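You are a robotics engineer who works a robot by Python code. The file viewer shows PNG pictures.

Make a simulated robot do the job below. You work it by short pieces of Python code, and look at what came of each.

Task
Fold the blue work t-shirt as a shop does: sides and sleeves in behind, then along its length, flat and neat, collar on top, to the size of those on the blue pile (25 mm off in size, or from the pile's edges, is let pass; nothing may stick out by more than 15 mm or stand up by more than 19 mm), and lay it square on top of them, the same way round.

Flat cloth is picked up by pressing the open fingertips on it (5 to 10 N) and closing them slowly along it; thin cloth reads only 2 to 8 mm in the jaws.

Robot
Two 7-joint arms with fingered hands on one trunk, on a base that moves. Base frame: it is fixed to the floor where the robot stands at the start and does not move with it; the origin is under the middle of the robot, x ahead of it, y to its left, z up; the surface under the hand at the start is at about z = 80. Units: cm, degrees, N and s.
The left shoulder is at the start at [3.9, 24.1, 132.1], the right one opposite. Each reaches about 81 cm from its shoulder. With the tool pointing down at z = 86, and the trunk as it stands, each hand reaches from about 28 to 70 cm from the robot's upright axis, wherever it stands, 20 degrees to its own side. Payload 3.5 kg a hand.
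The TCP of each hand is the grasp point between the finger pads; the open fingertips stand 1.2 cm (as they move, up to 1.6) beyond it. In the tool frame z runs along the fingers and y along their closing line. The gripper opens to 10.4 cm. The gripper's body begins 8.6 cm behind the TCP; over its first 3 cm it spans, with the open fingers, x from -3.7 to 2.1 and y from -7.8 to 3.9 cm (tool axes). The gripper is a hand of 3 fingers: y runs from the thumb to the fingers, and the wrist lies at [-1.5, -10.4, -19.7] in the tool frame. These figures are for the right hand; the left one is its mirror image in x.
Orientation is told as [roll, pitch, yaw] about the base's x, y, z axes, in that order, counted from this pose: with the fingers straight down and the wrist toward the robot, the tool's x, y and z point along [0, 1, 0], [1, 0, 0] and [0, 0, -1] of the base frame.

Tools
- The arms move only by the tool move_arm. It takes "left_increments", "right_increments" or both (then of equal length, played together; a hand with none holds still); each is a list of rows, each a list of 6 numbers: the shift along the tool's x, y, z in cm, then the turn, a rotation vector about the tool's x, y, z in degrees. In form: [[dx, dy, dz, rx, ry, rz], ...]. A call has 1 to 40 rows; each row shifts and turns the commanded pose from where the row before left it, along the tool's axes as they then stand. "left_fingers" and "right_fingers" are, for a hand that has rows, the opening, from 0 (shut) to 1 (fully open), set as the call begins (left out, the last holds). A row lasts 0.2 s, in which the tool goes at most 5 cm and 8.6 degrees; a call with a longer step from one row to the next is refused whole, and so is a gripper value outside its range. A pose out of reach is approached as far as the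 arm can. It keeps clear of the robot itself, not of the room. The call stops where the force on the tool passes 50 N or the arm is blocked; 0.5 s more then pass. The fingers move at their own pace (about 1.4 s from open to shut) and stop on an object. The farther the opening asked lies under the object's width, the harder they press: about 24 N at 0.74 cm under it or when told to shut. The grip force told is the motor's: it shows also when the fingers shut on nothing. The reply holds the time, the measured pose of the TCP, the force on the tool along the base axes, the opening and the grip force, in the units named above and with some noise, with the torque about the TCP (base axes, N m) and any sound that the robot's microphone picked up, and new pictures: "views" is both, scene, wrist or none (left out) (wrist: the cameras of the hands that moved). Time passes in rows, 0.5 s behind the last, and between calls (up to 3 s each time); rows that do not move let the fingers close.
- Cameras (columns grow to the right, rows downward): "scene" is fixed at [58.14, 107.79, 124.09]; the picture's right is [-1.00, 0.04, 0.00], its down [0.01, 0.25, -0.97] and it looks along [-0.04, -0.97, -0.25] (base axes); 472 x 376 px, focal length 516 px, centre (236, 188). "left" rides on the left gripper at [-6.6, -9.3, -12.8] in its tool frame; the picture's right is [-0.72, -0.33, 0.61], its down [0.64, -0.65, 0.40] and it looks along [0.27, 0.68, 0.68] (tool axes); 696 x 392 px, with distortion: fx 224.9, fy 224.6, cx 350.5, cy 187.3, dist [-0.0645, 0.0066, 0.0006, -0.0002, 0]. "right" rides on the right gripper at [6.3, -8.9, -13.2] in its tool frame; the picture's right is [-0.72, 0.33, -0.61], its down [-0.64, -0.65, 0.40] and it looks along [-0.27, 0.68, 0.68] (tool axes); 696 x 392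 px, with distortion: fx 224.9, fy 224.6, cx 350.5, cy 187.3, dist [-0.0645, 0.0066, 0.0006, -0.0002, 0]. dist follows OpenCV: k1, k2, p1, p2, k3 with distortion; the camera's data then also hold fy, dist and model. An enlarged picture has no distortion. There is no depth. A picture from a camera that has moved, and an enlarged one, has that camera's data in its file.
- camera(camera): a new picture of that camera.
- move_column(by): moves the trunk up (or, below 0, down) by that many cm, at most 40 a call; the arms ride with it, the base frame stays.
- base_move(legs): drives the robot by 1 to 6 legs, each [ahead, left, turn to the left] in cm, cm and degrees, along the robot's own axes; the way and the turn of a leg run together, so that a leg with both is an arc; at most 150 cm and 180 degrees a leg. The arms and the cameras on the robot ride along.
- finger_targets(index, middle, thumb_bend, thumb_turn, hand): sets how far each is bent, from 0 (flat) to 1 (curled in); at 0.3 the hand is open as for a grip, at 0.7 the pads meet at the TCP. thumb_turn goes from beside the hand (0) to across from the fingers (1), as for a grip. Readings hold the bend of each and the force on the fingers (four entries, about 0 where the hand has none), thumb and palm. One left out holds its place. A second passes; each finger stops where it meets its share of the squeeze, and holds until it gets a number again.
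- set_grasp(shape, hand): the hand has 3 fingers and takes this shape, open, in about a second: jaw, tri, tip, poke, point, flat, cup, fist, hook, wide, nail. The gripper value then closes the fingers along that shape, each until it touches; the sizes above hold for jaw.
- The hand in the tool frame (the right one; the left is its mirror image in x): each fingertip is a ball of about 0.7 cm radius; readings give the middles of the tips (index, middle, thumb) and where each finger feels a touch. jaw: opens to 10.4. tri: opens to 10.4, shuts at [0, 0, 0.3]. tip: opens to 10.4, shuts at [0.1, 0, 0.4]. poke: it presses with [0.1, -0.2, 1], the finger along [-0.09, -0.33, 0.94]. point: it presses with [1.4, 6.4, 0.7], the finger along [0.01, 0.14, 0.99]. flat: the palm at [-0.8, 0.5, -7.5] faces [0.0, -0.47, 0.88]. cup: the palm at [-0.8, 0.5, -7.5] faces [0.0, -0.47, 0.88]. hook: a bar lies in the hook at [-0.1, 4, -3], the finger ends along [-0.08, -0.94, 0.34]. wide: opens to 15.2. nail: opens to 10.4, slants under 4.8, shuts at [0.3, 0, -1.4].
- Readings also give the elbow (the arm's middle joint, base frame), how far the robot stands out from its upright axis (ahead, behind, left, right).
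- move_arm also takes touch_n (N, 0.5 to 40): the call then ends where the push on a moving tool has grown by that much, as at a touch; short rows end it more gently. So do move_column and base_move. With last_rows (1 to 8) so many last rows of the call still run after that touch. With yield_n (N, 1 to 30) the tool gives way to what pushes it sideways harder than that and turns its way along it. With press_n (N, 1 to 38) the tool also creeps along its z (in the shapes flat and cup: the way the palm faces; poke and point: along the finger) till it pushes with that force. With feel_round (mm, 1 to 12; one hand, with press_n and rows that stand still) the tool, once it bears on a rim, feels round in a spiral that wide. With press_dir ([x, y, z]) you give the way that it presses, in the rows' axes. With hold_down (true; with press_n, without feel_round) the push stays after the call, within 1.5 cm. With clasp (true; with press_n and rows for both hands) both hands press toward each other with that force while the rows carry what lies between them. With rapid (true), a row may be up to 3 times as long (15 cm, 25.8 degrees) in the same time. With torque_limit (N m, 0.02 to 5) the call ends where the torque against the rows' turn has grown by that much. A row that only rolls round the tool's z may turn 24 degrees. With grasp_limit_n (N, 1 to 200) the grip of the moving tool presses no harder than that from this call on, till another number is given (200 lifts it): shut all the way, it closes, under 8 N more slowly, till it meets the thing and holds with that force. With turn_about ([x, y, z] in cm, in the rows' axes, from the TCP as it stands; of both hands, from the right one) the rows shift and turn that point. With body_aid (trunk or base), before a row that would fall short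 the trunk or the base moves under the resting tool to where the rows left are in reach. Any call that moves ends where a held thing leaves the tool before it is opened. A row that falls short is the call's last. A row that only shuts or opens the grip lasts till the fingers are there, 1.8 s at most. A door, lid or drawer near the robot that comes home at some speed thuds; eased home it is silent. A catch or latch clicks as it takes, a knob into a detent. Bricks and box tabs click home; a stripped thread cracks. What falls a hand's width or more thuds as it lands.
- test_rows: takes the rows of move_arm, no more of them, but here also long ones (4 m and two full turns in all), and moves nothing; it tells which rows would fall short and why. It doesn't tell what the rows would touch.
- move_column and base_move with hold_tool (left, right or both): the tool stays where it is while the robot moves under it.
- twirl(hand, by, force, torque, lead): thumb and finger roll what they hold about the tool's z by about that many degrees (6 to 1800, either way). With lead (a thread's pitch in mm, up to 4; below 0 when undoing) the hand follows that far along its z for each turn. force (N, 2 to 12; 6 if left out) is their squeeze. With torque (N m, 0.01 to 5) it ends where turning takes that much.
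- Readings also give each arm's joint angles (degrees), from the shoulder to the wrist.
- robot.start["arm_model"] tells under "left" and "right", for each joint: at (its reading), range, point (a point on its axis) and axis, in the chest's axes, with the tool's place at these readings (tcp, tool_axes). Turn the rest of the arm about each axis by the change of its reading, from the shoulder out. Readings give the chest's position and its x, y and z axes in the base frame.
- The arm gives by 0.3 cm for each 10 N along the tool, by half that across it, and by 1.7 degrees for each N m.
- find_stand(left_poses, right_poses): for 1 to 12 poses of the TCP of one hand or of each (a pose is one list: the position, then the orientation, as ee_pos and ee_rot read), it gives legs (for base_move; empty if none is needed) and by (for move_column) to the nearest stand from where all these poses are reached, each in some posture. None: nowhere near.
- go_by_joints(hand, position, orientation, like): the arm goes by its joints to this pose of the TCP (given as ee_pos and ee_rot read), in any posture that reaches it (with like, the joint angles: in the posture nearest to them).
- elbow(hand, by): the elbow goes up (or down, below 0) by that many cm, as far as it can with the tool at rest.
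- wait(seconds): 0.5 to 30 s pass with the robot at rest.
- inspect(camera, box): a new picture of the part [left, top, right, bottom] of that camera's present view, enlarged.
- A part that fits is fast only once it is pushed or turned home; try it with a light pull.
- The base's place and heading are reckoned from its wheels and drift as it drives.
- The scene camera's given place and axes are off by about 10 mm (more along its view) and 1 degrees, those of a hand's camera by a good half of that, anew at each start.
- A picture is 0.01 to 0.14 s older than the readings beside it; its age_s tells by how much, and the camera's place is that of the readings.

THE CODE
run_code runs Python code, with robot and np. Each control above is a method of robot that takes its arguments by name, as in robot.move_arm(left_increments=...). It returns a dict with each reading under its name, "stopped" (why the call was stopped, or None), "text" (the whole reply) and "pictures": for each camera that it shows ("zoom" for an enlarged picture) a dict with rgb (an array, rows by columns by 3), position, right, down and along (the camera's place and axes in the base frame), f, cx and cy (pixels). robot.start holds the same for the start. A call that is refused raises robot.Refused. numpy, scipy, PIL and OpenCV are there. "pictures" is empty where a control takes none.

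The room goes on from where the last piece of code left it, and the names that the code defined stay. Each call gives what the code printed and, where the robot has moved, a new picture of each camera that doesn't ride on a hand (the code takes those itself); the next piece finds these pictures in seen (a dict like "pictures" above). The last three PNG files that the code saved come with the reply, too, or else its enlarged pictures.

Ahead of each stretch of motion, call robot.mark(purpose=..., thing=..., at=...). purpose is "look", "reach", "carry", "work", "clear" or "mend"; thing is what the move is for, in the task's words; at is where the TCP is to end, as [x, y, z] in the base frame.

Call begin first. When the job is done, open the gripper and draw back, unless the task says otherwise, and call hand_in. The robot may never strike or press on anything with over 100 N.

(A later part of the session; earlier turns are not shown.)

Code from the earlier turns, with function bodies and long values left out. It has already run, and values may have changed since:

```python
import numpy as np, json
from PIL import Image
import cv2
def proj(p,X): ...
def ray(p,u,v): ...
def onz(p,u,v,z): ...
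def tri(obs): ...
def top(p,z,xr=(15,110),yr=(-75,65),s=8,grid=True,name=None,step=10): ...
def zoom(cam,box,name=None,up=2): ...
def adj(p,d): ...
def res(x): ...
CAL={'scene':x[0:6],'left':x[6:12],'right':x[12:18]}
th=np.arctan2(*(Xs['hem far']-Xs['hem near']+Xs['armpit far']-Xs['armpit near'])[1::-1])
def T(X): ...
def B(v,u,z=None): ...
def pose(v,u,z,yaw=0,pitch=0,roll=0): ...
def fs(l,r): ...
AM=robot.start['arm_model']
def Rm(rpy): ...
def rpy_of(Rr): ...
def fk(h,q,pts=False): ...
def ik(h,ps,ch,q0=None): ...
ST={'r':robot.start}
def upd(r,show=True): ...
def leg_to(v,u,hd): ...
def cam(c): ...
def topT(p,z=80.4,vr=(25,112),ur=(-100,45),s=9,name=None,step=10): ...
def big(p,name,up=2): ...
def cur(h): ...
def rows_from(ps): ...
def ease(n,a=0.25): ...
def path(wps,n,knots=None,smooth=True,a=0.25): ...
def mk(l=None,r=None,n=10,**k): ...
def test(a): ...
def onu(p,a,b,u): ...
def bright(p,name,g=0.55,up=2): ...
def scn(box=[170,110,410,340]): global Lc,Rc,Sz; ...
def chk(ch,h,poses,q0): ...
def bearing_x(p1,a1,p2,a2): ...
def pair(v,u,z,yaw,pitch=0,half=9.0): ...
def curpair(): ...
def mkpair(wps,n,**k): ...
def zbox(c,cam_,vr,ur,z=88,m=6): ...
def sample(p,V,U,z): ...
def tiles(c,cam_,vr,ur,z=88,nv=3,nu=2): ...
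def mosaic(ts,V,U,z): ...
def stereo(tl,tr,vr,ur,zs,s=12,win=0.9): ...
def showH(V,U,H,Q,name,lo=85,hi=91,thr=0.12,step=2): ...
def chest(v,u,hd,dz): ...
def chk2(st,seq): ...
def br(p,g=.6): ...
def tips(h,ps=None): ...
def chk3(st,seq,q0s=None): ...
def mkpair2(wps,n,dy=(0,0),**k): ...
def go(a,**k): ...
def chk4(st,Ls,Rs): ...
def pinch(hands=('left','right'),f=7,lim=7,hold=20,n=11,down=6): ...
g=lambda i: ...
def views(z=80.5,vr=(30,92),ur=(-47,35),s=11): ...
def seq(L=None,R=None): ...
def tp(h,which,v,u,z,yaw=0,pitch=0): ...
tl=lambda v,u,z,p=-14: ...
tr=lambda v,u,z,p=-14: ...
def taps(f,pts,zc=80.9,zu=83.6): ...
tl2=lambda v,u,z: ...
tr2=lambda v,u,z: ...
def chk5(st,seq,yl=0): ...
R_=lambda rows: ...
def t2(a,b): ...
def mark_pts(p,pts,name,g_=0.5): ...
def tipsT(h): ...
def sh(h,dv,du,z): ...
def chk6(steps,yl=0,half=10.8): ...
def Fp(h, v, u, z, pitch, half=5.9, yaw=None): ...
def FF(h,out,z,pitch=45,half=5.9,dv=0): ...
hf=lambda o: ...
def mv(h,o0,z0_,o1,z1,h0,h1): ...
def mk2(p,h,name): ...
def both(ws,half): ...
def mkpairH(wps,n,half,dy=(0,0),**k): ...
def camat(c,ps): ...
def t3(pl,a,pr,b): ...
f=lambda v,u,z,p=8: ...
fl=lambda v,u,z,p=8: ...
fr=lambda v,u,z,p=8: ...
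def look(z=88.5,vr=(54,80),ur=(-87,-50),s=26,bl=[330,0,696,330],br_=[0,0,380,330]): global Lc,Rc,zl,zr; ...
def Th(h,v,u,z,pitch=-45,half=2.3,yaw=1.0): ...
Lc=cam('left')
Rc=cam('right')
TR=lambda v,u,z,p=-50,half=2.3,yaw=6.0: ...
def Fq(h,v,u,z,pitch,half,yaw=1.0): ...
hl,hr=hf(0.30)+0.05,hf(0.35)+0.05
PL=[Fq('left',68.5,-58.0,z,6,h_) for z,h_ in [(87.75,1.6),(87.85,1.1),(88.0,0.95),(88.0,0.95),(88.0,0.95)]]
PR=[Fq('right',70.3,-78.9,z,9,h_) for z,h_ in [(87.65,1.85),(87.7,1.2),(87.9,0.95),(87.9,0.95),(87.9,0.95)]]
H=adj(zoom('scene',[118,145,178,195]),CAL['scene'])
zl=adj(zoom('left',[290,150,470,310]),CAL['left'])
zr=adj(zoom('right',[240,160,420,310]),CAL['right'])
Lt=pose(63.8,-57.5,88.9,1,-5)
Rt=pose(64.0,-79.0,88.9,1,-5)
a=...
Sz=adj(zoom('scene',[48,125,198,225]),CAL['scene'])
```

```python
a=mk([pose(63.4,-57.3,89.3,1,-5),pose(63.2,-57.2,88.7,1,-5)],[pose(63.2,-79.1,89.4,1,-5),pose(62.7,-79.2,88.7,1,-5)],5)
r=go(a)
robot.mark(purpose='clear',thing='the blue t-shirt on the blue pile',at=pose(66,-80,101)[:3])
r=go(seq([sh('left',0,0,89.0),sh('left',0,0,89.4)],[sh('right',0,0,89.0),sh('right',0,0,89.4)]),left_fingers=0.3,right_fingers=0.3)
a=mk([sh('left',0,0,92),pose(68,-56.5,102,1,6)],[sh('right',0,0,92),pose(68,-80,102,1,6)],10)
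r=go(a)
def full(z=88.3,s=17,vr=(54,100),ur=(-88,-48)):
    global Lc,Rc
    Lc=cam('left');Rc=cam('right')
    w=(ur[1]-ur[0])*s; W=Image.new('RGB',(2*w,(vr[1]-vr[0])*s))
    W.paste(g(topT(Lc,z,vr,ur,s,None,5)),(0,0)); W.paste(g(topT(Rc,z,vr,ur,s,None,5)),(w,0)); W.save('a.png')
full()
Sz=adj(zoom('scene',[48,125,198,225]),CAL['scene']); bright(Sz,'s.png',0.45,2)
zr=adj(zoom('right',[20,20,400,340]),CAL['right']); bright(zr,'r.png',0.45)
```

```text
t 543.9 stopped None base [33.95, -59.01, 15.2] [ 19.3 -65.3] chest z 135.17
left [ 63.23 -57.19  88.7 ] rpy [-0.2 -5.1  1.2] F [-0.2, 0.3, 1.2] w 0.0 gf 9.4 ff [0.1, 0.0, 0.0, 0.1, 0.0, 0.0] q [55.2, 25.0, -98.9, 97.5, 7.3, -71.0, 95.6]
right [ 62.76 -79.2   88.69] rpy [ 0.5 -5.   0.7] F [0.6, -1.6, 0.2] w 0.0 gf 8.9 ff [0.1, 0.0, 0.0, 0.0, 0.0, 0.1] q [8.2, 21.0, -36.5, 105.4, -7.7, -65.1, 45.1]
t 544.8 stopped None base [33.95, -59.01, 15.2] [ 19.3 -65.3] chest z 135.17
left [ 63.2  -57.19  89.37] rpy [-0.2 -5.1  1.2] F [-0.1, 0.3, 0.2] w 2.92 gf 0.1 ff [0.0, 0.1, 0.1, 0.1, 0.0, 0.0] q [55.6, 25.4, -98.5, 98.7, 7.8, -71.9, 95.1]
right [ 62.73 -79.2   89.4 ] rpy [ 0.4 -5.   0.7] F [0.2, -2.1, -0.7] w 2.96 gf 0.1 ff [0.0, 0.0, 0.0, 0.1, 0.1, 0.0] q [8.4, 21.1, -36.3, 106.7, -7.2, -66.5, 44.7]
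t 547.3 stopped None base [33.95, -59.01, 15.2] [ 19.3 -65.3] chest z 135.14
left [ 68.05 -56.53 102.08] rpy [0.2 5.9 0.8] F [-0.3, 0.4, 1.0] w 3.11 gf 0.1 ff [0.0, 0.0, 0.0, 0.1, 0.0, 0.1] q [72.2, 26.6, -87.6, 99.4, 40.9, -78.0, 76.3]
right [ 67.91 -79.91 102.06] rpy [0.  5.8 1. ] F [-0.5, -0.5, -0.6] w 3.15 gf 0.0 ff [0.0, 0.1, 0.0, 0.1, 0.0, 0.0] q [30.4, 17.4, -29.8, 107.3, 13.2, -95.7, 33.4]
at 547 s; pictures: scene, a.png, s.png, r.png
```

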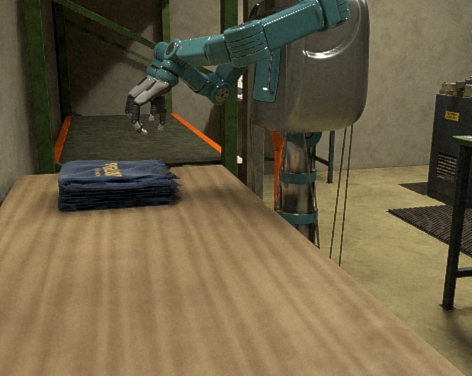

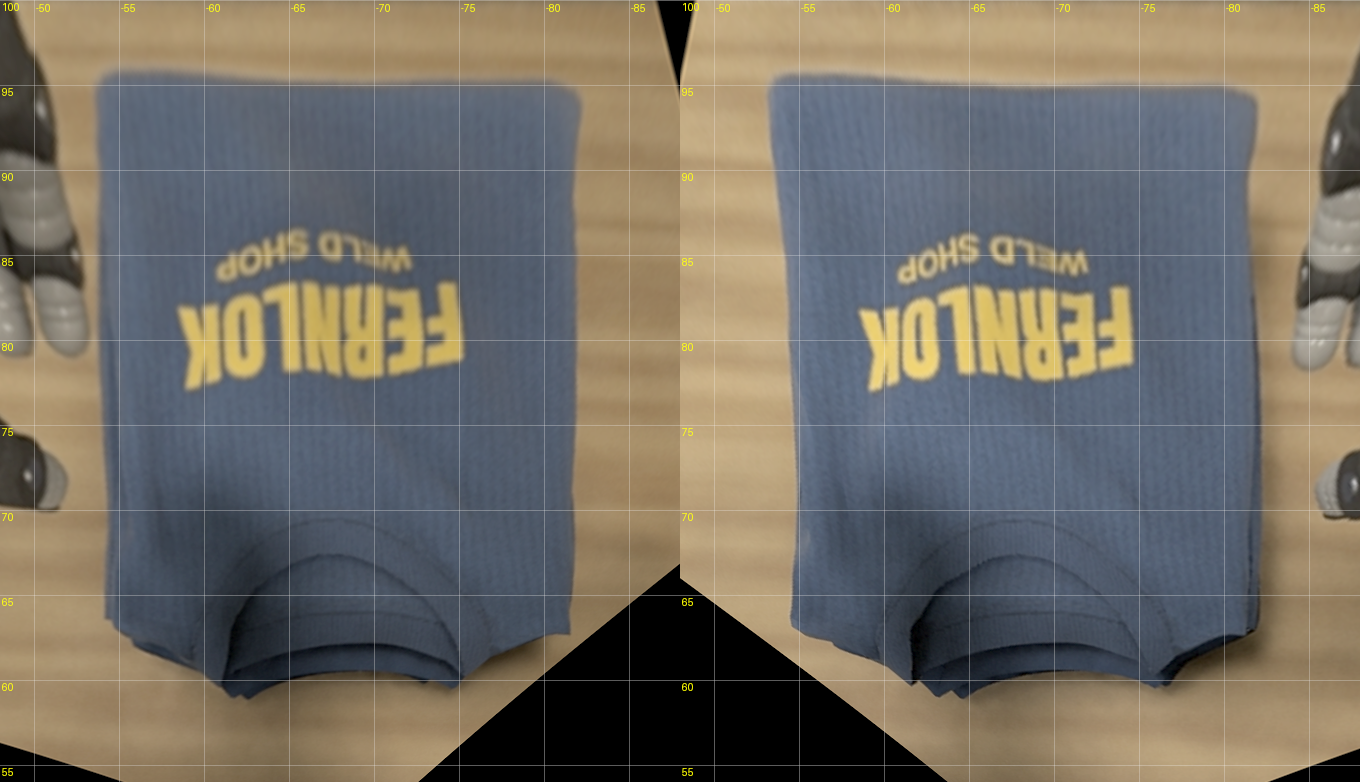

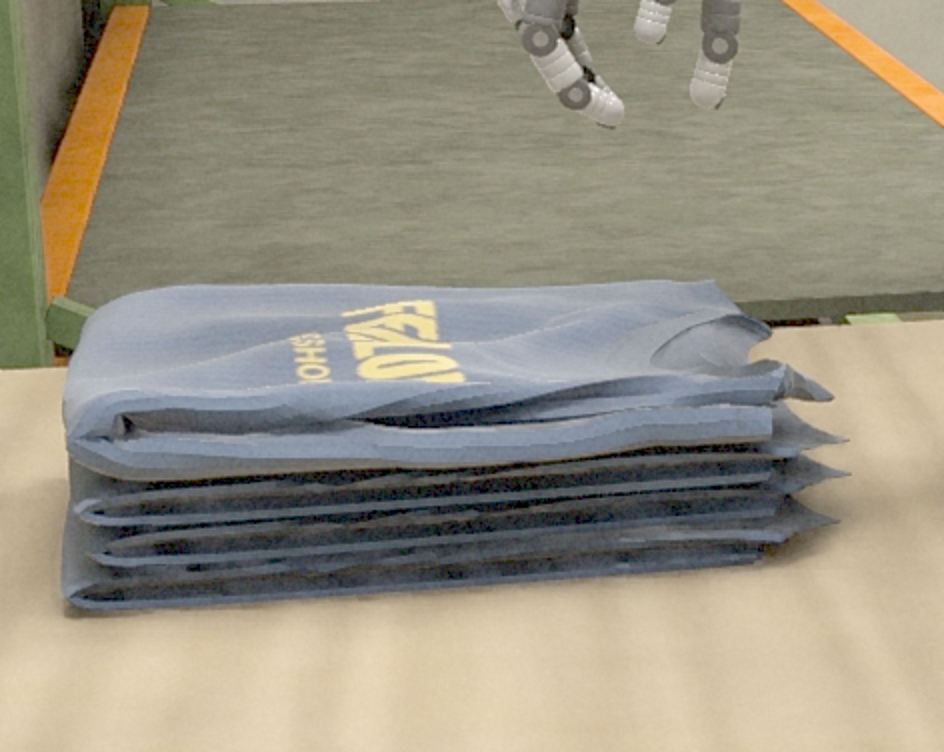

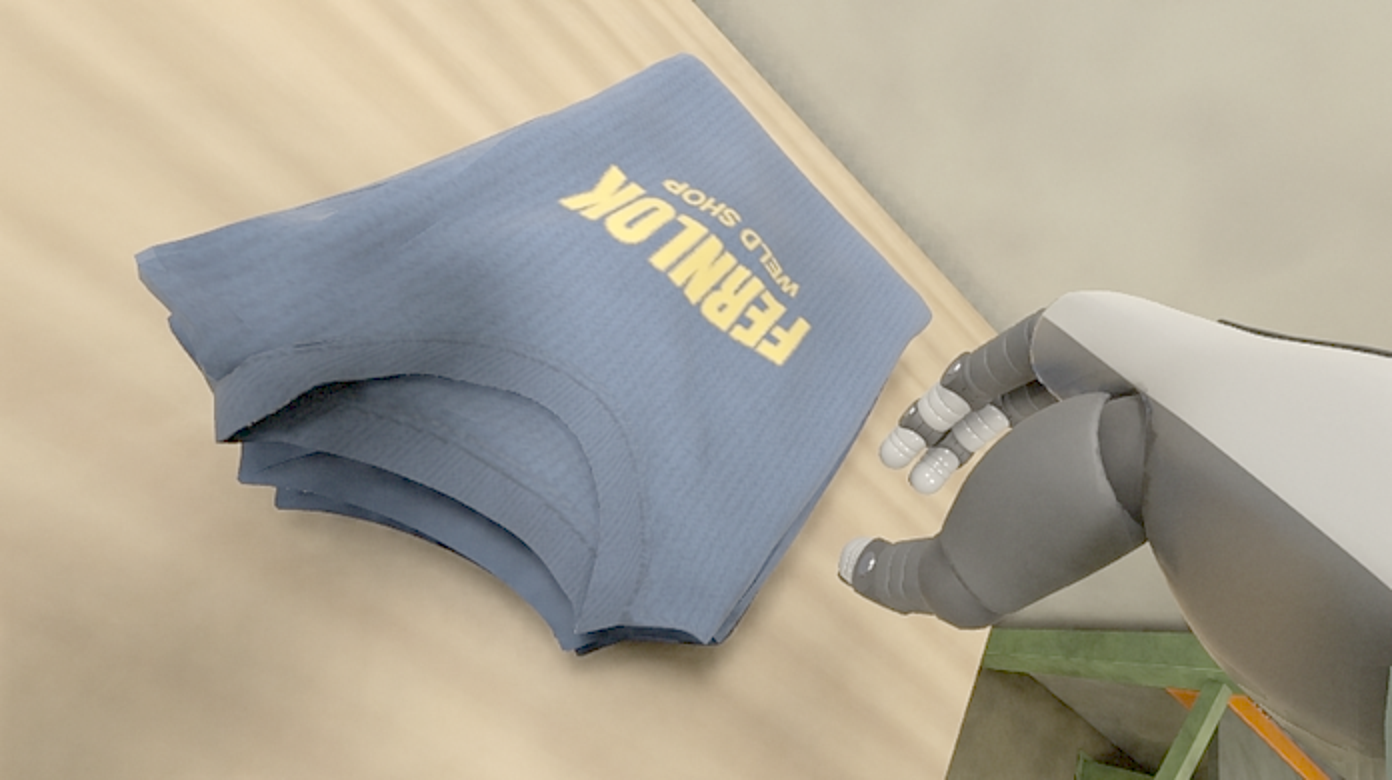

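```python
from scipy.ndimage import gaussian_filter, uniform_filter
def tiles(c,vr=(57,97),ur=(-85,-51),z=88.3,n=3):
    p=Lc if c=='left' else Rc; out=[]
    vs=np.linspace(vr[0],vr[1],n+1); us=np.linspace(ur[0],ur[1],n)
    for i in range(n):
        for j in range(n-1):
            P=np.array([proj(p,B(v,u,z)) for v in (vs[i]-2,vs[i+1]+2) for u in (us[j]-2,us[j+1]+2)])
            if np.isnan(P).any(): P=P[~np.isnan(P).any(1)]
            b=[max(0,int(P[:,0].min())),max(0,int(P[:,1].min())),min(696,int(P[:,0].max())+1),min(392,int(P[:,1].max())+1)]
            out.append(((vs[i],vs[i+1],us[j],us[j+1]),adj(zoom(c,b),CAL[c])))
    return out
def rect(p,z,vr,ur,s):
    vs=np.arange(vr[1],vr[0],-1/s); us=np.arange(ur[1],ur[0],-1/s); V,U=np.meshgrid(vs,us,indexing='ij')
    uv=proj(p,np.stack([V*np.cos(th)-U*np.sin(th),V*np.sin(th)+U*np.cos(th),np.full_like(V,z)],-1)); uv=np.nan_to_num(uv,nan=-10).astype(np.float32)
    return cv2.remap(p['rgb'].astype(np.float32).mean(2),uv[...,0]-0.5,uv[...,1]-0.5,cv2.INTER_LINEAR)
def hmap(s=12,zs=np.arange(86.0,91.6,0.15),win=1.1):
    TL,TR_=tiles('left'),tiles('right'); H=np.full((40*s+2,34*s+2),np.nan); C=H.copy()
    for (k,pl),(_,pr) in zip(TL,TR_):
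        vr=(k[0]-2,k[1]+2); ur=(k[2]-2,k[3]+2); sc=[]
        for z in zs:
            a=np.log(rect(pl,z,vr,ur,s)+5); b=np.log(rect(pr,z,vr,ur,s)+5)
            a=gaussian_filter(a,1.0)-gaussian_filter(a,5); b=gaussian_filter(b,1.0)-gaussian_filter(b,5)
            best=None
            for dy in (-2,-1,0,1,2):
                bb=np.roll(b,dy,0); G=lambda x:gaussian_filter(x,win*s)
                n_=G(a*bb)/np.sqrt(G(a*a)*G(bb*bb)+1e-12); best=n_ if best is None else np.maximum(best,n_)
            sc.append(best)
        sc=np.array(sc); h=zs[sc.argmax(0)][2*s:-2*s,2*s:-2*s]; c=sc.max(0)[2*s:-2*s,2*s:-2*s]
        r0=int(round((97-k[1])*s)); c0=int(round((-51-k[3])*s)); H[r0:r0+h.shape[0],c0:c0+h.shape[1]]=h; C[r0:r0+h.shape[0],c0:c0+h.shape[1]]=c
    return H,C
def showH(H,C,s=12):
    print('   v\\u '+' '.join('%5d'%u for u in range(-55,-82,-2)))
    for v in range(93,60,-2):
        print('%5d '%v,' '.join(('%5.1f'%H[int((97-v)*s),int((-51-u)*s)] if C[int((97-v)*s),int((-51-u)*s)]>0.45 else '    .') for u in range(-55,-82,-2)))
Hm,Cm=hmap(); showH(Hm,Cm)
F=adj(zoom('scene',[52,152,122,212]),CAL['scene']); bright(F,'a.png',0.45,2)
F2=adj(zoom('scene',[115,150,185,210]),CAL['scene']); bright(F2,'b.png',0.45,2)
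```

```text
v\u   -55   -57   -59   -61   -63   -65   -67   -69   -71   -73   -75   -77   -79   -81
   93   89.5  89.3  89.2  90.7  90.4  90.5  89.8  89.8  90.1  90.4  90.7  89.5  89.8  88.7
   91   89.3  91.1  91.0  90.8  91.6  91.4  91.3  91.3  91.6  91.6  91.6  91.3     .  88.7
   89   89.2  88.9  88.4  88.7  89.0  91.6  91.3  91.3  91.6  89.0  89.2  89.3     .  88.9
   87   87.2     .  88.3  88.4  89.0  89.3  89.3  89.2  88.6  88.9  89.2  89.2     .  89.0
   85   87.1     .  88.1  88.4  88.9  89.3  89.5  89.2  88.6  88.7  89.2  89.2  87.5     .
   83   86.8  88.0  88.1  88.3  88.7  89.3  89.3  89.0  88.9  89.0  89.3  89.2     .  88.0
   81      .  88.0  88.1  88.4  88.9  89.2  88.9  88.9  89.0  89.3  89.5  89.3  87.4  88.0
   79      .  88.0  88.1  88.6  88.9  89.0  88.6  88.3  88.7  89.3  89.6  89.3  87.4  87.7
   77      .  88.0  88.0  88.4  88.7  89.0  88.6  88.3  88.3  89.2  89.5  89.2  87.4  87.5
   75   86.9     .  88.0  88.1  88.0  88.1  88.4  88.4  88.3  89.9  89.3  89.2  87.4  87.4
   73   86.9     .  87.8  87.8  87.5  87.5  87.5     .  88.3  88.4  88.9  89.0     .  87.4
   71   87.1  87.8  87.7  87.7  87.5  87.4  87.2  87.4     .  88.6  88.7  88.9  87.2  87.4
   69   87.1     .  87.7  87.7  87.7  87.4  87.2  87.2  87.5  88.6  88.7  88.9     .     .
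   67   87.1     .  87.8  87.7  87.8  87.2  87.1  87.4  87.7  87.8  88.6  88.9     .     .
   65   87.2     .  87.8  88.1  88.1  87.8  87.2  87.7  88.0  88.1  88.1  88.3  87.2     .
   63      .  86.0  87.8  88.0  88.0  86.6  86.8  86.0  86.5  86.5  88.1  88.0  86.8  86.0
   61      .  86.0     .  87.4  87.2  86.2  86.0  86.0  86.3  86.5     .  87.8  86.5     .
at 547 s; pictures: a.png, b.png
```

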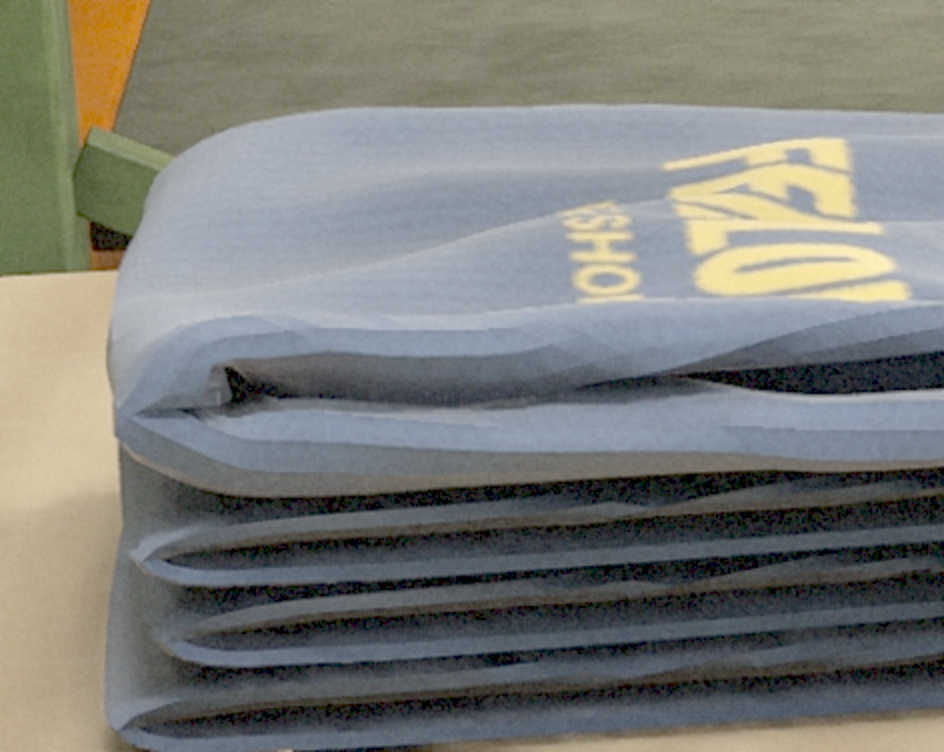

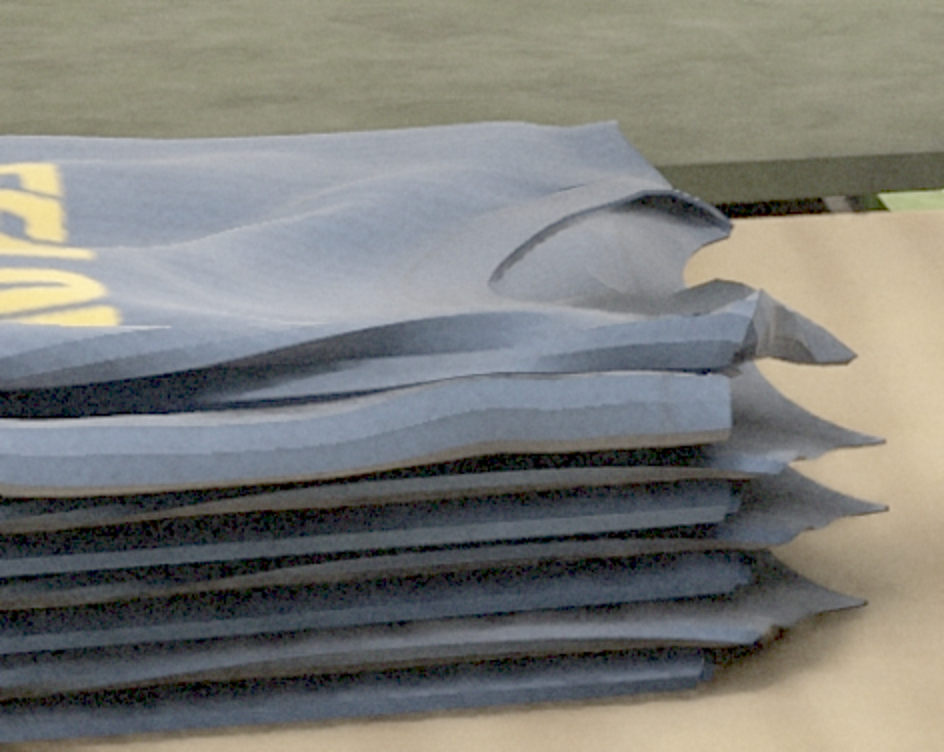

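```python
import inspect as I
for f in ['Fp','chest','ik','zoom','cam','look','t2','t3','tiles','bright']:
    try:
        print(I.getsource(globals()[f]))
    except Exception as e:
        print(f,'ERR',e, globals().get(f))
full()
Image.fromarray(bright(np.array(robot.inspect(camera='scene',box=[48,125,198,225])['pictures']['zoom']['rgb']))).save('b.png') if False else None
z=robot.inspect(camera='scene',box=[48,125,198,225])['pictures']['zoom']
Image.fromarray(np.array(z['rgb']).astype('uint8')).save('b.png')
W=Image.new('RGB',(696*2,392)); W.paste(Image.fromarray(np.array(Lc['rgb']).astype('uint8')),(0,0)); W.paste(Image.fromarray(np.array(Rc['rgb']).astype('uint8')),(696,0)); W.save('c.png')
print(ST['r']['text'])
```

```text
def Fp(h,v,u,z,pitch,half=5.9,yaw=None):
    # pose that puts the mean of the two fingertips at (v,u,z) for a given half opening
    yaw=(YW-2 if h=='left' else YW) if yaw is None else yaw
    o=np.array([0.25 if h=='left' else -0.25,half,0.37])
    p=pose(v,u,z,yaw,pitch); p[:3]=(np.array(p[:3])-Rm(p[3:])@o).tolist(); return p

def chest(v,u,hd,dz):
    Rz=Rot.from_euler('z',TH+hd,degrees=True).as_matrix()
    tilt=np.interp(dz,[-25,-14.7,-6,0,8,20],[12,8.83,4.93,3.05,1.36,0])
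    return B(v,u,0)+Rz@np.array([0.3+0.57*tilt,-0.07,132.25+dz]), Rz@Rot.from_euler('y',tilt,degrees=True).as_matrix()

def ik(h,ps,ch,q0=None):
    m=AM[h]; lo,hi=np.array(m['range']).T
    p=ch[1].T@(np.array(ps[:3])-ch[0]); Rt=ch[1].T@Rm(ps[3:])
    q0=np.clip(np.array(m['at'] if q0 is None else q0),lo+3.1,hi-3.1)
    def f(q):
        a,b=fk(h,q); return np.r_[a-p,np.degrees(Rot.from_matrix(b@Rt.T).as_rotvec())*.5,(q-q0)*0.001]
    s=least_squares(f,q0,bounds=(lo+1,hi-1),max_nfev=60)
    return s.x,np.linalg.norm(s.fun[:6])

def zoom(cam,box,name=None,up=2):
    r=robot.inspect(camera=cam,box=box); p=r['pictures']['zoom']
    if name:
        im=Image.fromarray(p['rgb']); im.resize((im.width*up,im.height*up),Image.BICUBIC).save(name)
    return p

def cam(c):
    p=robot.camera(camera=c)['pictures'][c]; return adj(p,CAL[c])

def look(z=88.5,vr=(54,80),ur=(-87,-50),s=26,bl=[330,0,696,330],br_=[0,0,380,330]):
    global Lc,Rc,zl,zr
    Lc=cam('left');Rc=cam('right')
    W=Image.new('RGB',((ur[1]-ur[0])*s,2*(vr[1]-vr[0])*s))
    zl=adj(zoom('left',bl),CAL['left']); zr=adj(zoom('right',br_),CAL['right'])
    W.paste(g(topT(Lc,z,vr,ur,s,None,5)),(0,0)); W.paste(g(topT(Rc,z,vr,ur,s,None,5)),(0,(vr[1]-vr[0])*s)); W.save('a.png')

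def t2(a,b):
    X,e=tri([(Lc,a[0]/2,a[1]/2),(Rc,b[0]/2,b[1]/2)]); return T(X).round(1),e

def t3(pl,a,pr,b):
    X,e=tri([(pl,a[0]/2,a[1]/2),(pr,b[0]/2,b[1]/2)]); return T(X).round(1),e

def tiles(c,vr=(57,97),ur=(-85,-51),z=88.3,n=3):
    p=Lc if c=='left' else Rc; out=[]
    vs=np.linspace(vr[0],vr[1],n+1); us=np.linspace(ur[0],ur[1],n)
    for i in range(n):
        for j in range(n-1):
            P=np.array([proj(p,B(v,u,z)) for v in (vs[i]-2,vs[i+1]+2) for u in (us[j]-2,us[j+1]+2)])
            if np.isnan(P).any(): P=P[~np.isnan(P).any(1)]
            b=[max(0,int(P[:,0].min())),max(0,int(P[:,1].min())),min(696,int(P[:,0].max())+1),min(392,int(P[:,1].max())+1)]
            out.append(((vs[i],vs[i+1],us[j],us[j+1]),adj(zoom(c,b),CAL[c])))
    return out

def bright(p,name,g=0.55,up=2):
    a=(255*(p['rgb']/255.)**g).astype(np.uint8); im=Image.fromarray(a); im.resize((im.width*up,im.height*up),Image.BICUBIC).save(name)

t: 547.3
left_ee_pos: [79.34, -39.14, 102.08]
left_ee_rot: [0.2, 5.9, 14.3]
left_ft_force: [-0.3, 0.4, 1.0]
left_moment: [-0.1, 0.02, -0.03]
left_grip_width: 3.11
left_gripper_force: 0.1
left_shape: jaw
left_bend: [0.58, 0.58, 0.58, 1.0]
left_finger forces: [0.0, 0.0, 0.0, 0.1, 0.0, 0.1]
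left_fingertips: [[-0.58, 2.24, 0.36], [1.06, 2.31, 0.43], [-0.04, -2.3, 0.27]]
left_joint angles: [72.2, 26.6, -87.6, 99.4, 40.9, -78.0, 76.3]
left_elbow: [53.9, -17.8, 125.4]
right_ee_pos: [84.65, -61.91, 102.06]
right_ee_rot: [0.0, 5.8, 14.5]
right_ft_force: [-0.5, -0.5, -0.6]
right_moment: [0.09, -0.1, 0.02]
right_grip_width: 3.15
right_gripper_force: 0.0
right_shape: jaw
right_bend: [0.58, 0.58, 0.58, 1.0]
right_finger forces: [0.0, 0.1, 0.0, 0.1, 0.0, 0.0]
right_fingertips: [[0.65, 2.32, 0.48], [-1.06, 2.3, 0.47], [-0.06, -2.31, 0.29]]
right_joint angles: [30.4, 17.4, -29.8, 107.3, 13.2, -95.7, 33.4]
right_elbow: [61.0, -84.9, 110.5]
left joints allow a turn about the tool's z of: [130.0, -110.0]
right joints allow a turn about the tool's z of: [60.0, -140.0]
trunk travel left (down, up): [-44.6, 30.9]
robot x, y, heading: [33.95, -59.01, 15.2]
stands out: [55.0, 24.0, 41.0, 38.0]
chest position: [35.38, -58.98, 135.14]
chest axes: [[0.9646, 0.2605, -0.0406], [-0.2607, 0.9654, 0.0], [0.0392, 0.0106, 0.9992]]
at 547 s; pictures: a.png, b.png, c.png
```

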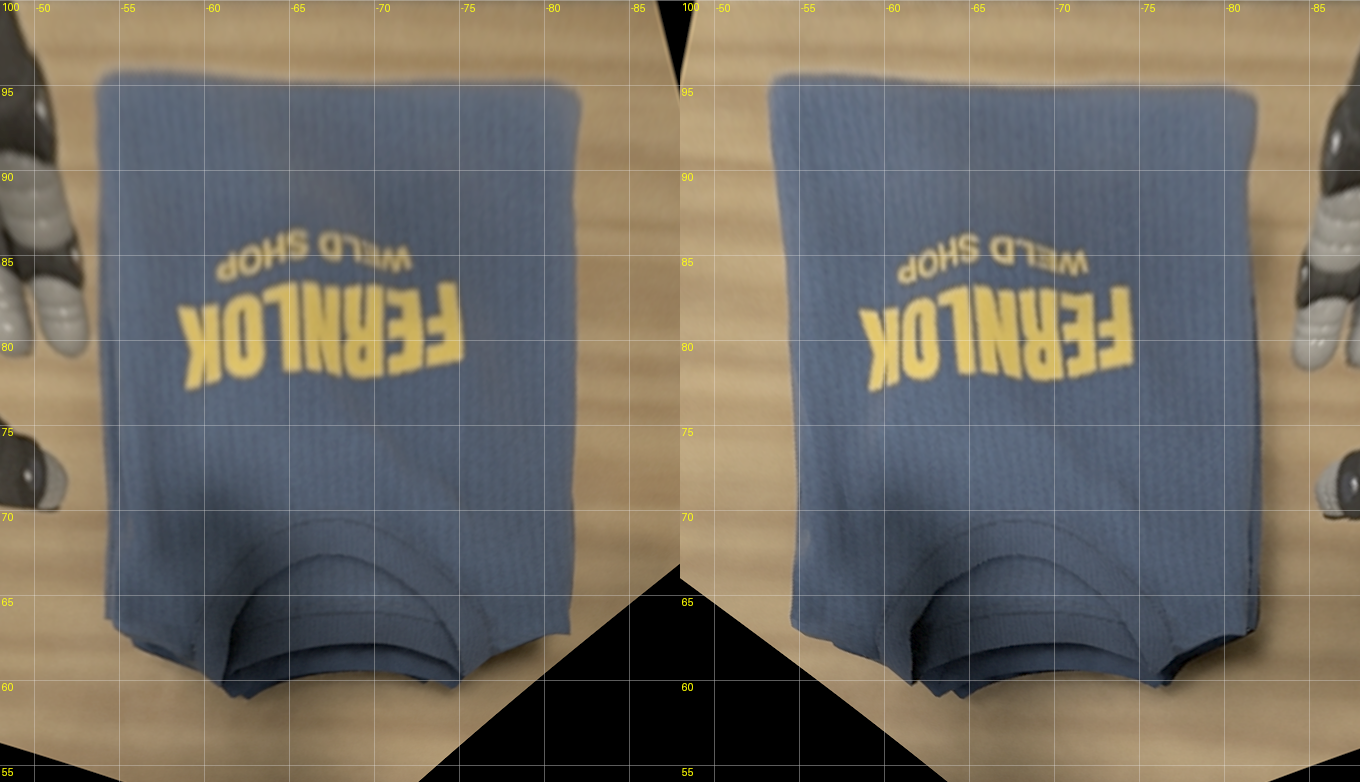

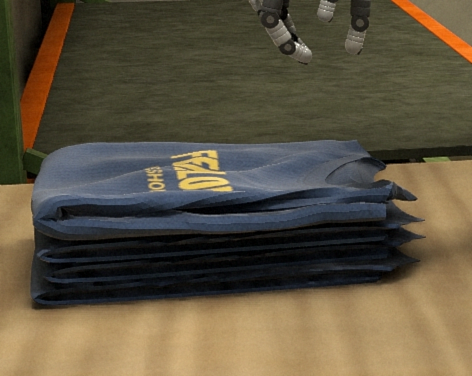

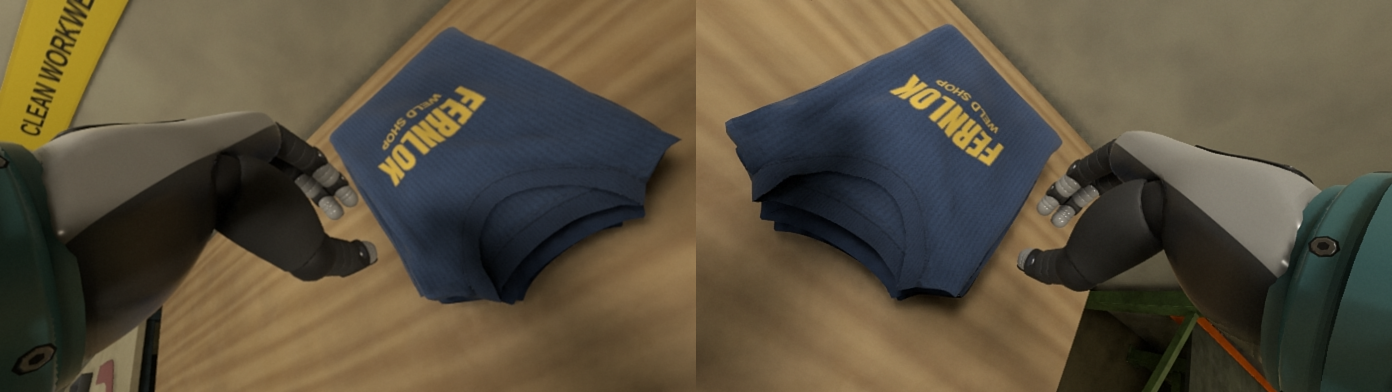

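```python
half=hf(0.8)
def P3(h,v,u,z,pitch=-1.0,yaw=1.0):
    # TCP over (v,u); z = height of the tip centres
    return pose(v,u,z+0.35,yaw,pitch)
for dz in (3,-3,-7,-11,-15,-19):
    print('dz',dz)
    ch=chest(19.3,-65.3,1.7,dz)
    for h,pts in (('left',[(68.6,-55.5),(75,-55.5),(82,-55.3),(88.7,-55.0),(88.7,-68),(78,-64)]),('right',[(68.6,-80.5),(75,-80.5),(82,-80.5),(88.7,-80.5),(88.7,-72),(78,-74)])):
        q=np.array(ST['r'][h+'_joint angles'],float); out=[]
        for v,u in pts:
            for z in (91,87.1):
                q,e=ik(h,P3(h,v,u,z),ch,q)
                out.append((round(float(e),1),int(q[3]),int(q[5])))
        print('  ',h,out)
print(AM['left']['range'])
```

```text
dz 3
   left [(0.0, 90, -65), (0.0, 83, -60), (0.0, 72, -56), (0.0, 64, -50), (0.0, 42, -43), (0.0, 24, -34), (3.3, 11, -31), (4.9, 11, -27), (6.8, 11, -34), (8.3, 11, -30), (2.5, 4, -37), (0.9, 3, -31)]
   right [(0.0, 97, -69), (0.0, 90, -62), (0.0, 81, -64), (0.0, 73, -56), (0.0, 56, -54), (0.0, 45, -45), (1.4, 11, -32), (3.0, 11, -28), (2.9, 11, -33), (4.4, 11, -29), (5.8, 3, -35), (4.2, 3, -29)]
dz -3
   left [(0.0, 101, -73), (0.0, 96, -69), (0.0, 84, -65), (0.0, 79, -60), (0.0, 60, -54), (0.0, 53, -49), (0.7, 11, -38), (1.8, 11, -34), (4.2, 11, -40), (5.4, 11, -36), (5.2, 8, -47), (4.0, 6, -41)]
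   right [(0.0, 108, -81), (0.0, 103, -74), (0.0, 92, -75), (0.0, 87, -69), (0.0, 70, -67), (0.0, 64, -60), (0.0, 37, -52), (0.0, 18, -39), (0.2, 11, -41), (1.4, 11, -36), (8.6, 3, -45), (7.3, 3, -39)]
dz -7
   left [(0.0, 107, -79), (0.0, 103, -75), (0.0, 91, -70), (0.0, 87, -66), (0.0, 69, -61), (0.0, 64, -56), (0.0, 33, -49), (0.0, 15, -40), (2.6, 11, -44), (3.6, 11, -40), (0.0, 71, -68), (0.0, 66, -64)]
   right [(0.0, 114, -89), (0.0, 110, -82), (0.0, 99, -83), (0.0, 95, -77), (0.0, 78, -75), (0.0, 73, -68), (0.0, 50, -62), (0.0, 43, -55), (0.0, 38, -59), (0.0, 27, -49), (0.0, 86, -81), (0.0, 81, -74)]
dz -11
   left [(0.0, 113, -84), (0.0, 110, -80), (0.0, 97, -76), (0.0, 94, -72), (0.0, 76, -67), (0.0, 73, -63), (0.0, 48, -57), (0.0, 42, -52), (1.1, 11, -50), (1.8, 11, -46), (0.0, 78, -77), (0.0, 75, -72)]
   right [(0.0, 120, -98), (0.0, 117, -90), (0.0, 105, -91), (0.0, 102, -85), (0.0, 85, -82), (0.0, 82, -76), (0.0, 60, -71), (0.0, 56, -65), (0.0, 51, -69), (0.0, 46, -63), (0.0, 92, -89), (0.0, 89, -83)]
dz -15
   left [(0.0, 117, -90), (0.0, 115, -86), (0.0, 102, -82), (0.0, 100, -78), (0.0, 82, -73), (0.0, 80, -69), (0.0, 56, -64), (0.0, 53, -59), (0.0, 17, -56), (0.4, 11, -50), (0.0, 84, -80), (0.0, 81, -77)]
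   right [(0.0, 125, -106), (0.0, 122, -99), (0.0, 110, -99), (0.0, 107, -93), (0.0, 90, -90), (0.0, 88, -84), (0.0, 67, -79), (0.0, 65, -73), (0.0, 59, -77), (0.0, 56, -72), (0.0, 97, -96), (0.0, 95, -90)]
dz -19
   left [(0.0, 120, -94), (0.0, 119, -91), (0.0, 105, -86), (0.0, 104, -83), (0.0, 85, -78), (0.0, 84, -74), (0.0, 61, -69), (0.0, 60, -65), (0.0, 32, -65), (0.0, 29, -61), (0.0, 87, -86), (0.0, 86, -82)]
   right [(0.0, 128, -113), (0.0, 126, -106), (0.0, 112, -105), (0.0, 111, -99), (0.0, 94, -96), (0.0, 92, -90), (0.0, 71, -84), (0.0, 70, -80), (0.0, 63, -83), (0.0, 62, -78), (0.0, 100, -102), (0.0, 99, -97)]
[[-66.0, 170.0], [-23.0, 147.0], [-147.0, 147.0], [2.0, 144.0], [-164.0, 164.0], [-115.0, 115.0], [-172.0, 172.0]]
at 547 s; pictures: none, as the robot has not moved
```

```python
p=robot.camera(camera='scene')['pictures']['scene']
Image.fromarray(p['rgb']).resize((944,752),Image.BICUBIC).save('a.png')
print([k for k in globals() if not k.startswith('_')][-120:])
print(robot.start.keys())
print(robot.start.get('stands out'))
```

```text
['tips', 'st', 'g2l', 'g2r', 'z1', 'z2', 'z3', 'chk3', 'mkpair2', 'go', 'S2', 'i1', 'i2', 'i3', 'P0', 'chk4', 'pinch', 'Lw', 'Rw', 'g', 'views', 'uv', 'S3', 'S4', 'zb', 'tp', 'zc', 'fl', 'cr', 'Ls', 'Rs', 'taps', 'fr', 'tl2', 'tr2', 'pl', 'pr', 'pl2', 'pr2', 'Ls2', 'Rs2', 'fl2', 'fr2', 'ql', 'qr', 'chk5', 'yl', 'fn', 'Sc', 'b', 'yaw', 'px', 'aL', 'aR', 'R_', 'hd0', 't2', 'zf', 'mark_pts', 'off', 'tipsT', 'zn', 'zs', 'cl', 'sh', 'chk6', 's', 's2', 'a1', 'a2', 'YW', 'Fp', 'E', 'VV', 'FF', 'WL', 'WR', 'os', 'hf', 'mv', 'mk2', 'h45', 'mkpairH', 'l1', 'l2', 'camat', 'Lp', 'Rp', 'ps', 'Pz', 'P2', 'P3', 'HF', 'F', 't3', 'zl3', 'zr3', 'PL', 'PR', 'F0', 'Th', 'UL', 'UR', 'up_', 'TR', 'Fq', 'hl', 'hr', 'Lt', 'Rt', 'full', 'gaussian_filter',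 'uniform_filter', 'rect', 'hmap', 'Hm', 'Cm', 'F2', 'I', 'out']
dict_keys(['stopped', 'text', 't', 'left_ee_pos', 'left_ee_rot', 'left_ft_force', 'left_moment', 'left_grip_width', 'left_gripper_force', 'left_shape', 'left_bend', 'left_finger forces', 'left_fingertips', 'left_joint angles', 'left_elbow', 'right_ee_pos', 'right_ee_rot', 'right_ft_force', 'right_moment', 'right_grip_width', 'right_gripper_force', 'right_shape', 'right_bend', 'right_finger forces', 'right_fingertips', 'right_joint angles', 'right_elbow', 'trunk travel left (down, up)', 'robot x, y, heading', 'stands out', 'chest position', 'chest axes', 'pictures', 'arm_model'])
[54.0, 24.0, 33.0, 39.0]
at 547 s; pictures: a.png
```

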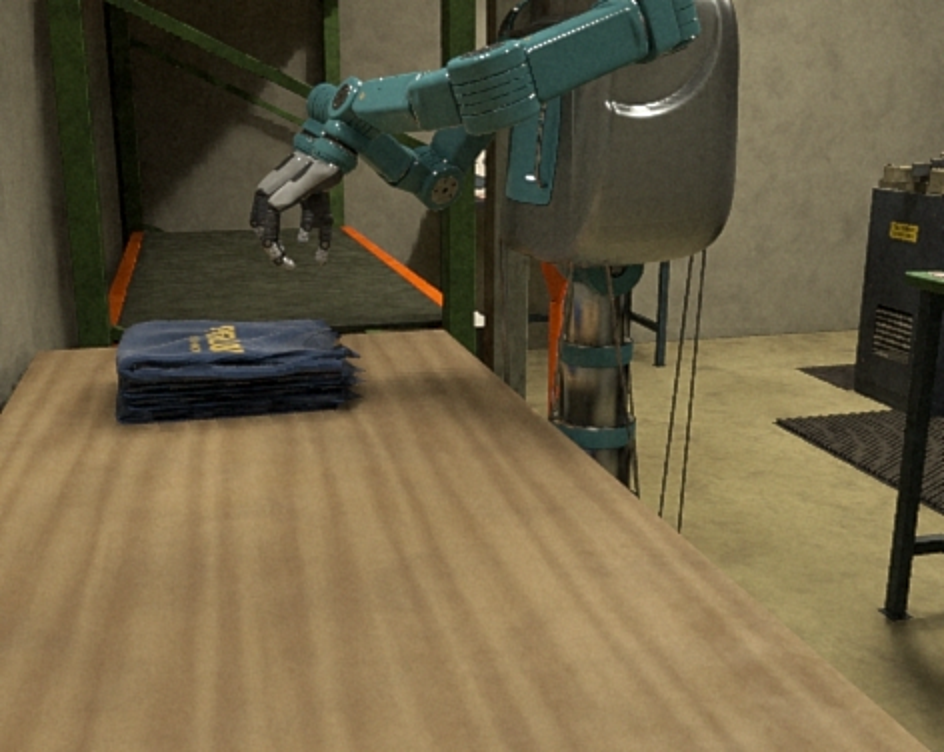

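```python
ps=adj(p,CAL['scene']) if 'scene' in CAL else p
for px in [(620,262),(500,240),(497,150),(735,200)]:
    print(px,[np.round(onu(ps,px[0]/2,px[1]/2,u),1) for u in (-52,-65)])
for px in [(444,330),(640,497),(940,748)]:
    print(px,np.round(onz(ps,px[0]/2,px[1]/2,80.5),1), np.round(T(onz(ps,px[0]/2,px[1]/2,80.5)),1))
```

```text
(620, 262) [array([ 20.2, -52. , 101.2]), array([ 14.5, -65. ,  99.1])]
(500, 240) [array([ 38.9, -52. , 105. ]), array([ 35. , -65. , 103.3])]
(497, 150) [array([ 39.5, -52. , 117.7]), array([ 35.6, -65. , 117.1])]
(735, 200) [array([  1.8, -52. , 110. ]), array([ -5.6, -65. , 108.7])]
(444, 330) [ 57.8 -93.4  80.5] [  34.5 -104.3   80.5]
(640, 497) [35.8 -3.5 80.5] [ 34.  -11.7  80.5]
(940, 748) [23.8 44.5 80.5] [33.5 37.7 80.5]
at 547 s; pictures: none, as the robot has not moved
```

```python
UL_,UR_=-55.6,-80.4
def Pt(v,u,z,pitch=-1.0,yaw=1.0): return pose(v,u,z+0.33,yaw,pitch)
robot.mark(purpose='work',thing='blue work t-shirt',at=B(68.8,UL_,87.4).tolist())
r=upd(robot.move_column(by=-9))
print(r['stopped'],T(cur('left')[:3]).round(1),T(cur('right')[:3]).round(1),r['chest position'])
L=[Pt(68.5,-56.1,92.2,3),Pt(68.7,-55.8,91.8,1),Pt(68.8,UL_,91.4),Pt(68.8,UL_,91.0),Pt(68.8,UL_,90.2),Pt(68.8,UL_,89.2),Pt(68.8,UL_,88.2),Pt(68.8,UL_,87.5),Pt(68.8,UL_,87.1),Pt(68.8,UL_,87.1),Pt(68.8,UL_,87.1)]
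R=[Pt(68.4,-80.1,92.2,3),Pt(68.7,-80.3,91.8,1),Pt(68.8,UR_,91.4),Pt(68.8,UR_,91.0),Pt(68.8,UR_,90.2),Pt(68.8,UR_,89.2),Pt(68.8,UR_,88.2),Pt(68.8,UR_,87.5),Pt(68.8,UR_,87.1),Pt(68.8,UR_,87.1),Pt(68.8,UR_,87.1)]
r=go(seq(L,R),left_fingers=0.8,right_fingers=0.8)
for h in ('left','right'): print(h,tips(h),r[h+'_ft_force'],r[h+'_finger forces'])
z=robot.inspect(camera='scene',box=[48,125,198,225])['pictures']['zoom']
Image.fromarray(np.array(z['rgb']).astype('uint8')).resize((944,752),Image.BICUBIC).save('b.png')
```

```text
t 549.0 stopped None base [33.94, -59.01, 15.2] [ 19.3 -65.3] chest z 126.13
left [ 67.99 -56.56  93.08] rpy [0.3 6.3 0.8] F [0.0, -0.1, 0.5] w 3.11 gf 0.0 ff [0.0, 0.0, 0.0, 0.0, 0.1, 0.0] q [50.2, 20.5, -57.2, 103.3, 23.3, -93.5, 57.2]
right [ 67.97 -79.95  93.15] rpy [0.  5.6 1. ] F [0.0, -0.5, -0.6] w 3.15 gf 0.0 ff [0.0, 0.1, 0.1, 0.1, 0.1, 0.0] q [27.9, 12.4, -23.9, 111.5, 7.4, -98.7, 27.3]
None [ 68.  -56.6  93.1] [ 68.  -79.9  93.2] [36.98, -58.56, 126.13]
t 551.8 stopped None base [33.95, -59.01, 15.2] [ 19.3 -65.3] chest z 126.12
left [ 68.93 -55.61  87.78] rpy [-0.4 -1.5  0.8] F [-1.2, 1.5, 8.3] w 8.25 gf 0.2 ff [0.0, 0.0, 0.1, 0.1, 0.0, 0.1] q [43.2, 23.4, -60.6, 101.6, 11.5, -80.3, 60.4]
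right [ 68.74 -80.4   87.55] rpy [-0.1 -1.1  0.9] F [0.4, -2.1, 5.0] w 8.1 gf 0.0 ff [0.1, 0.1, 0.1, 0.0, 0.0, 0.0] q [19.7, 14.5, -25.5, 108.1, 1.7, -81.2, 29.2]
left [[ 73.8 -56.2  87.5]
 [ 73.8 -54.5  87.5]
 [ 64.  -55.7  87.4]] [-1.2, 1.5, 8.3] [0.0, 0.0, 0.1, 0.1, 0.0, 0.1]
right [[ 73.6 -79.8  87.4]
 [ 73.7 -81.5  87.2]
 [ 63.8 -80.5  87.2]] [0.4, -2.1, 5.0] [0.1, 0.1, 0.1, 0.0, 0.0, 0.0]
at 552 s; pictures: scene, b.png
```

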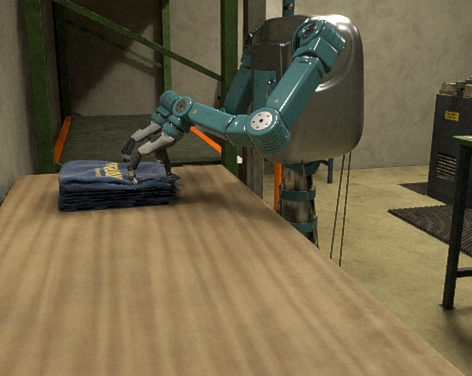

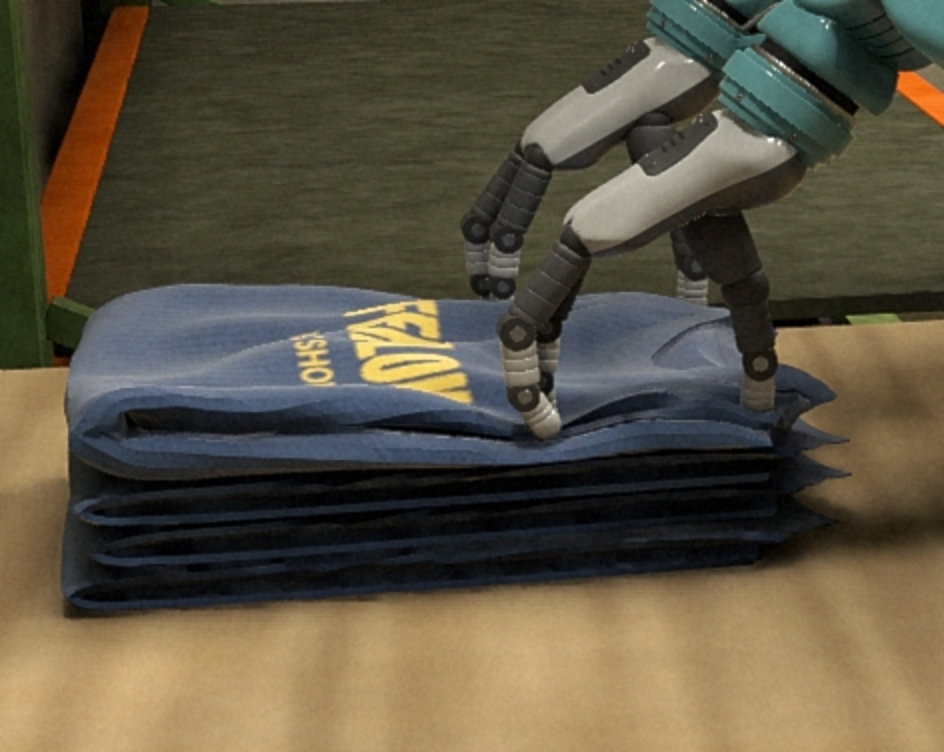

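```python
def tapseq(p0,pts,zc=87.05,zu=91.1,dwell=2,end_up=False,f=Pt):
    out=[]; v0,u0=p0
    for (v,u) in pts:
        d=np.hypot(v-v0,u-u0)
        out+=[f(v0,u0,zc+1.5),f(v0+(v-v0)*.08,u0+(u-u0)*.08,zu-0.4)]
        k=max(1,int(np.ceil(d/3.5)))
        for j in range(k):
            s=(j+1)/(k+1)*0.84+0.08; out.append(f(v0+(v-v0)*s,u0+(u-u0)*s,zu+0.2))
        out+=[f(v0+(v-v0)*.96,u0+(u-u0)*.96,zu-0.6),f(v,u,zc+1.2),f(v,u,zc)]+[f(v,u,zc)]*dwell
        v0,u0=v,u
    if end_up: out+=[f(v0,u0,zc+1.5),f(v0,u0,zu)]
    return out
L=tapseq((68.8,UL_),[(72.0,-55.6),(75.2,-55.5),(82.2,-55.4)],end_up=True)
R=tapseq((68.8,UR_),[(72.0,-80.4),(75.2,-80.4),(82.2,-80.4)],zc=86.95,end_up=True)
print(len(L),len(R))
robot.mark(purpose='work',thing='blue work t-shirt',at=B(82.2,-55.4,87.4).tolist())
r=go(seq(L,R))
z=robot.inspect(camera='scene',box=[48,125,198,225])['pictures']['zoom']
Image.fromarray(np.array(z['rgb']).astype('uint8')).resize((944,752),Image.BICUBIC).save('b.png')
```

```text
28 27
Traceback (most recent call last):
  File "code206", line 17, in <module>
    r=go(seq(L,R))
  File "code82", line 2, in go
    t=robot.test_rows(**a)['text']
      ~~~~~~~~~~~~~~~^^^^^
Refused: give rows for one hand, or as many for the one as for the other
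at 552 s; pictures: none, as the robot has not moved
```

```python
def tapseq2(p0L,ptsL,p0R,ptsR,zcL=87.05,zcR=86.95,zu=91.1,dwell=2,end_up=False,start_up=False,fL=Pt,fR=Pt):
    outs=[[],[]]; prev=[p0L,p0R]
    for i,pp in enumerate(zip(ptsL,ptsR)):
        d=max(np.hypot(pp[j][0]-prev[j][0],pp[j][1]-prev[j][1]) for j in (0,1)); k=max(1,int(np.ceil(d/3.6)))
        for j,(f,zc) in enumerate(((fL,zcL),(fR,zcR))):
            v0,u0=prev[j]; v,u=pp[j][:2]; o=outs[j]
            if len(pp[j])>2: zc_=pp[j][2]
            else: zc_=zc
            if not (start_up and i==0): o+=[f(v0,u0,zc+1.5),f(v0+(v-v0)*.08,u0+(u-u0)*.08,zu-0.4)]
            for m in range(k):
                s=(m+1)/(k+1)*0.84+0.08; o.append(f(v0+(v-v0)*s,u0+(u-u0)*s,zu+0.2))
            o+=[f(v0+(v-v0)*.96,u0+(u-u0)*.96,zu-0.6),f(v,u,min(zc_+1.2,zu)),f(v,u,zc_)]+[f(v,u,zc_)]*dwell
            prev[j]=(v,u)
    if end_up:
        for j,(f,zc) in enumerate(((fL,zcL),(fR,zcR))): outs[j]+=[f(*prev[j],zc+1.5),f(*prev[j],zu)]
    return outs
L,R=tapseq2((68.8,UL_),[(72.0,-55.6),(75.2,-55.5),(82.2,-55.4)],(68.8,UR_),[(72.0,-80.4),(75.2,-80.4),(82.2,-80.4)],end_up=True)
print(len(L),len(R))
r=go(seq(L,R))
z=robot.inspect(camera='scene',box=[48,125,198,225])['pictures']['zoom']
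Image.fromarray(np.array(z['rgb']).astype('uint8')).resize((944,752),Image.BICUBIC).save('b.png')
```

```text
27 27
t 557.8 stopped None base [33.95, -59.01, 15.2] [ 19.3 -65.3] chest z 126.15
left [ 82.15 -55.43  91.02] rpy [ 0.3 -0.7  1.2] F [0.0, 0.4, 0.9] w 8.29 gf 0.1 ff [0.0, 0.0, 0.0, 0.0, 0.0, 0.0] q [59.3, 10.4, -56.0, 66.1, 21.0, -68.4, 45.7]
right [ 82.33 -80.3   91.1 ] rpy [-0.1 -0.8  1.1] F [0.1, -1.5, -0.1] w 8.36 gf 0.1 ff [0.0, 0.1, 0.1, 0.0, 0.0, 0.1] q [46.3, 11.5, -30.1, 74.8, 11.9, -72.6, 26.8]
at 558 s; pictures: scene, b.png
```

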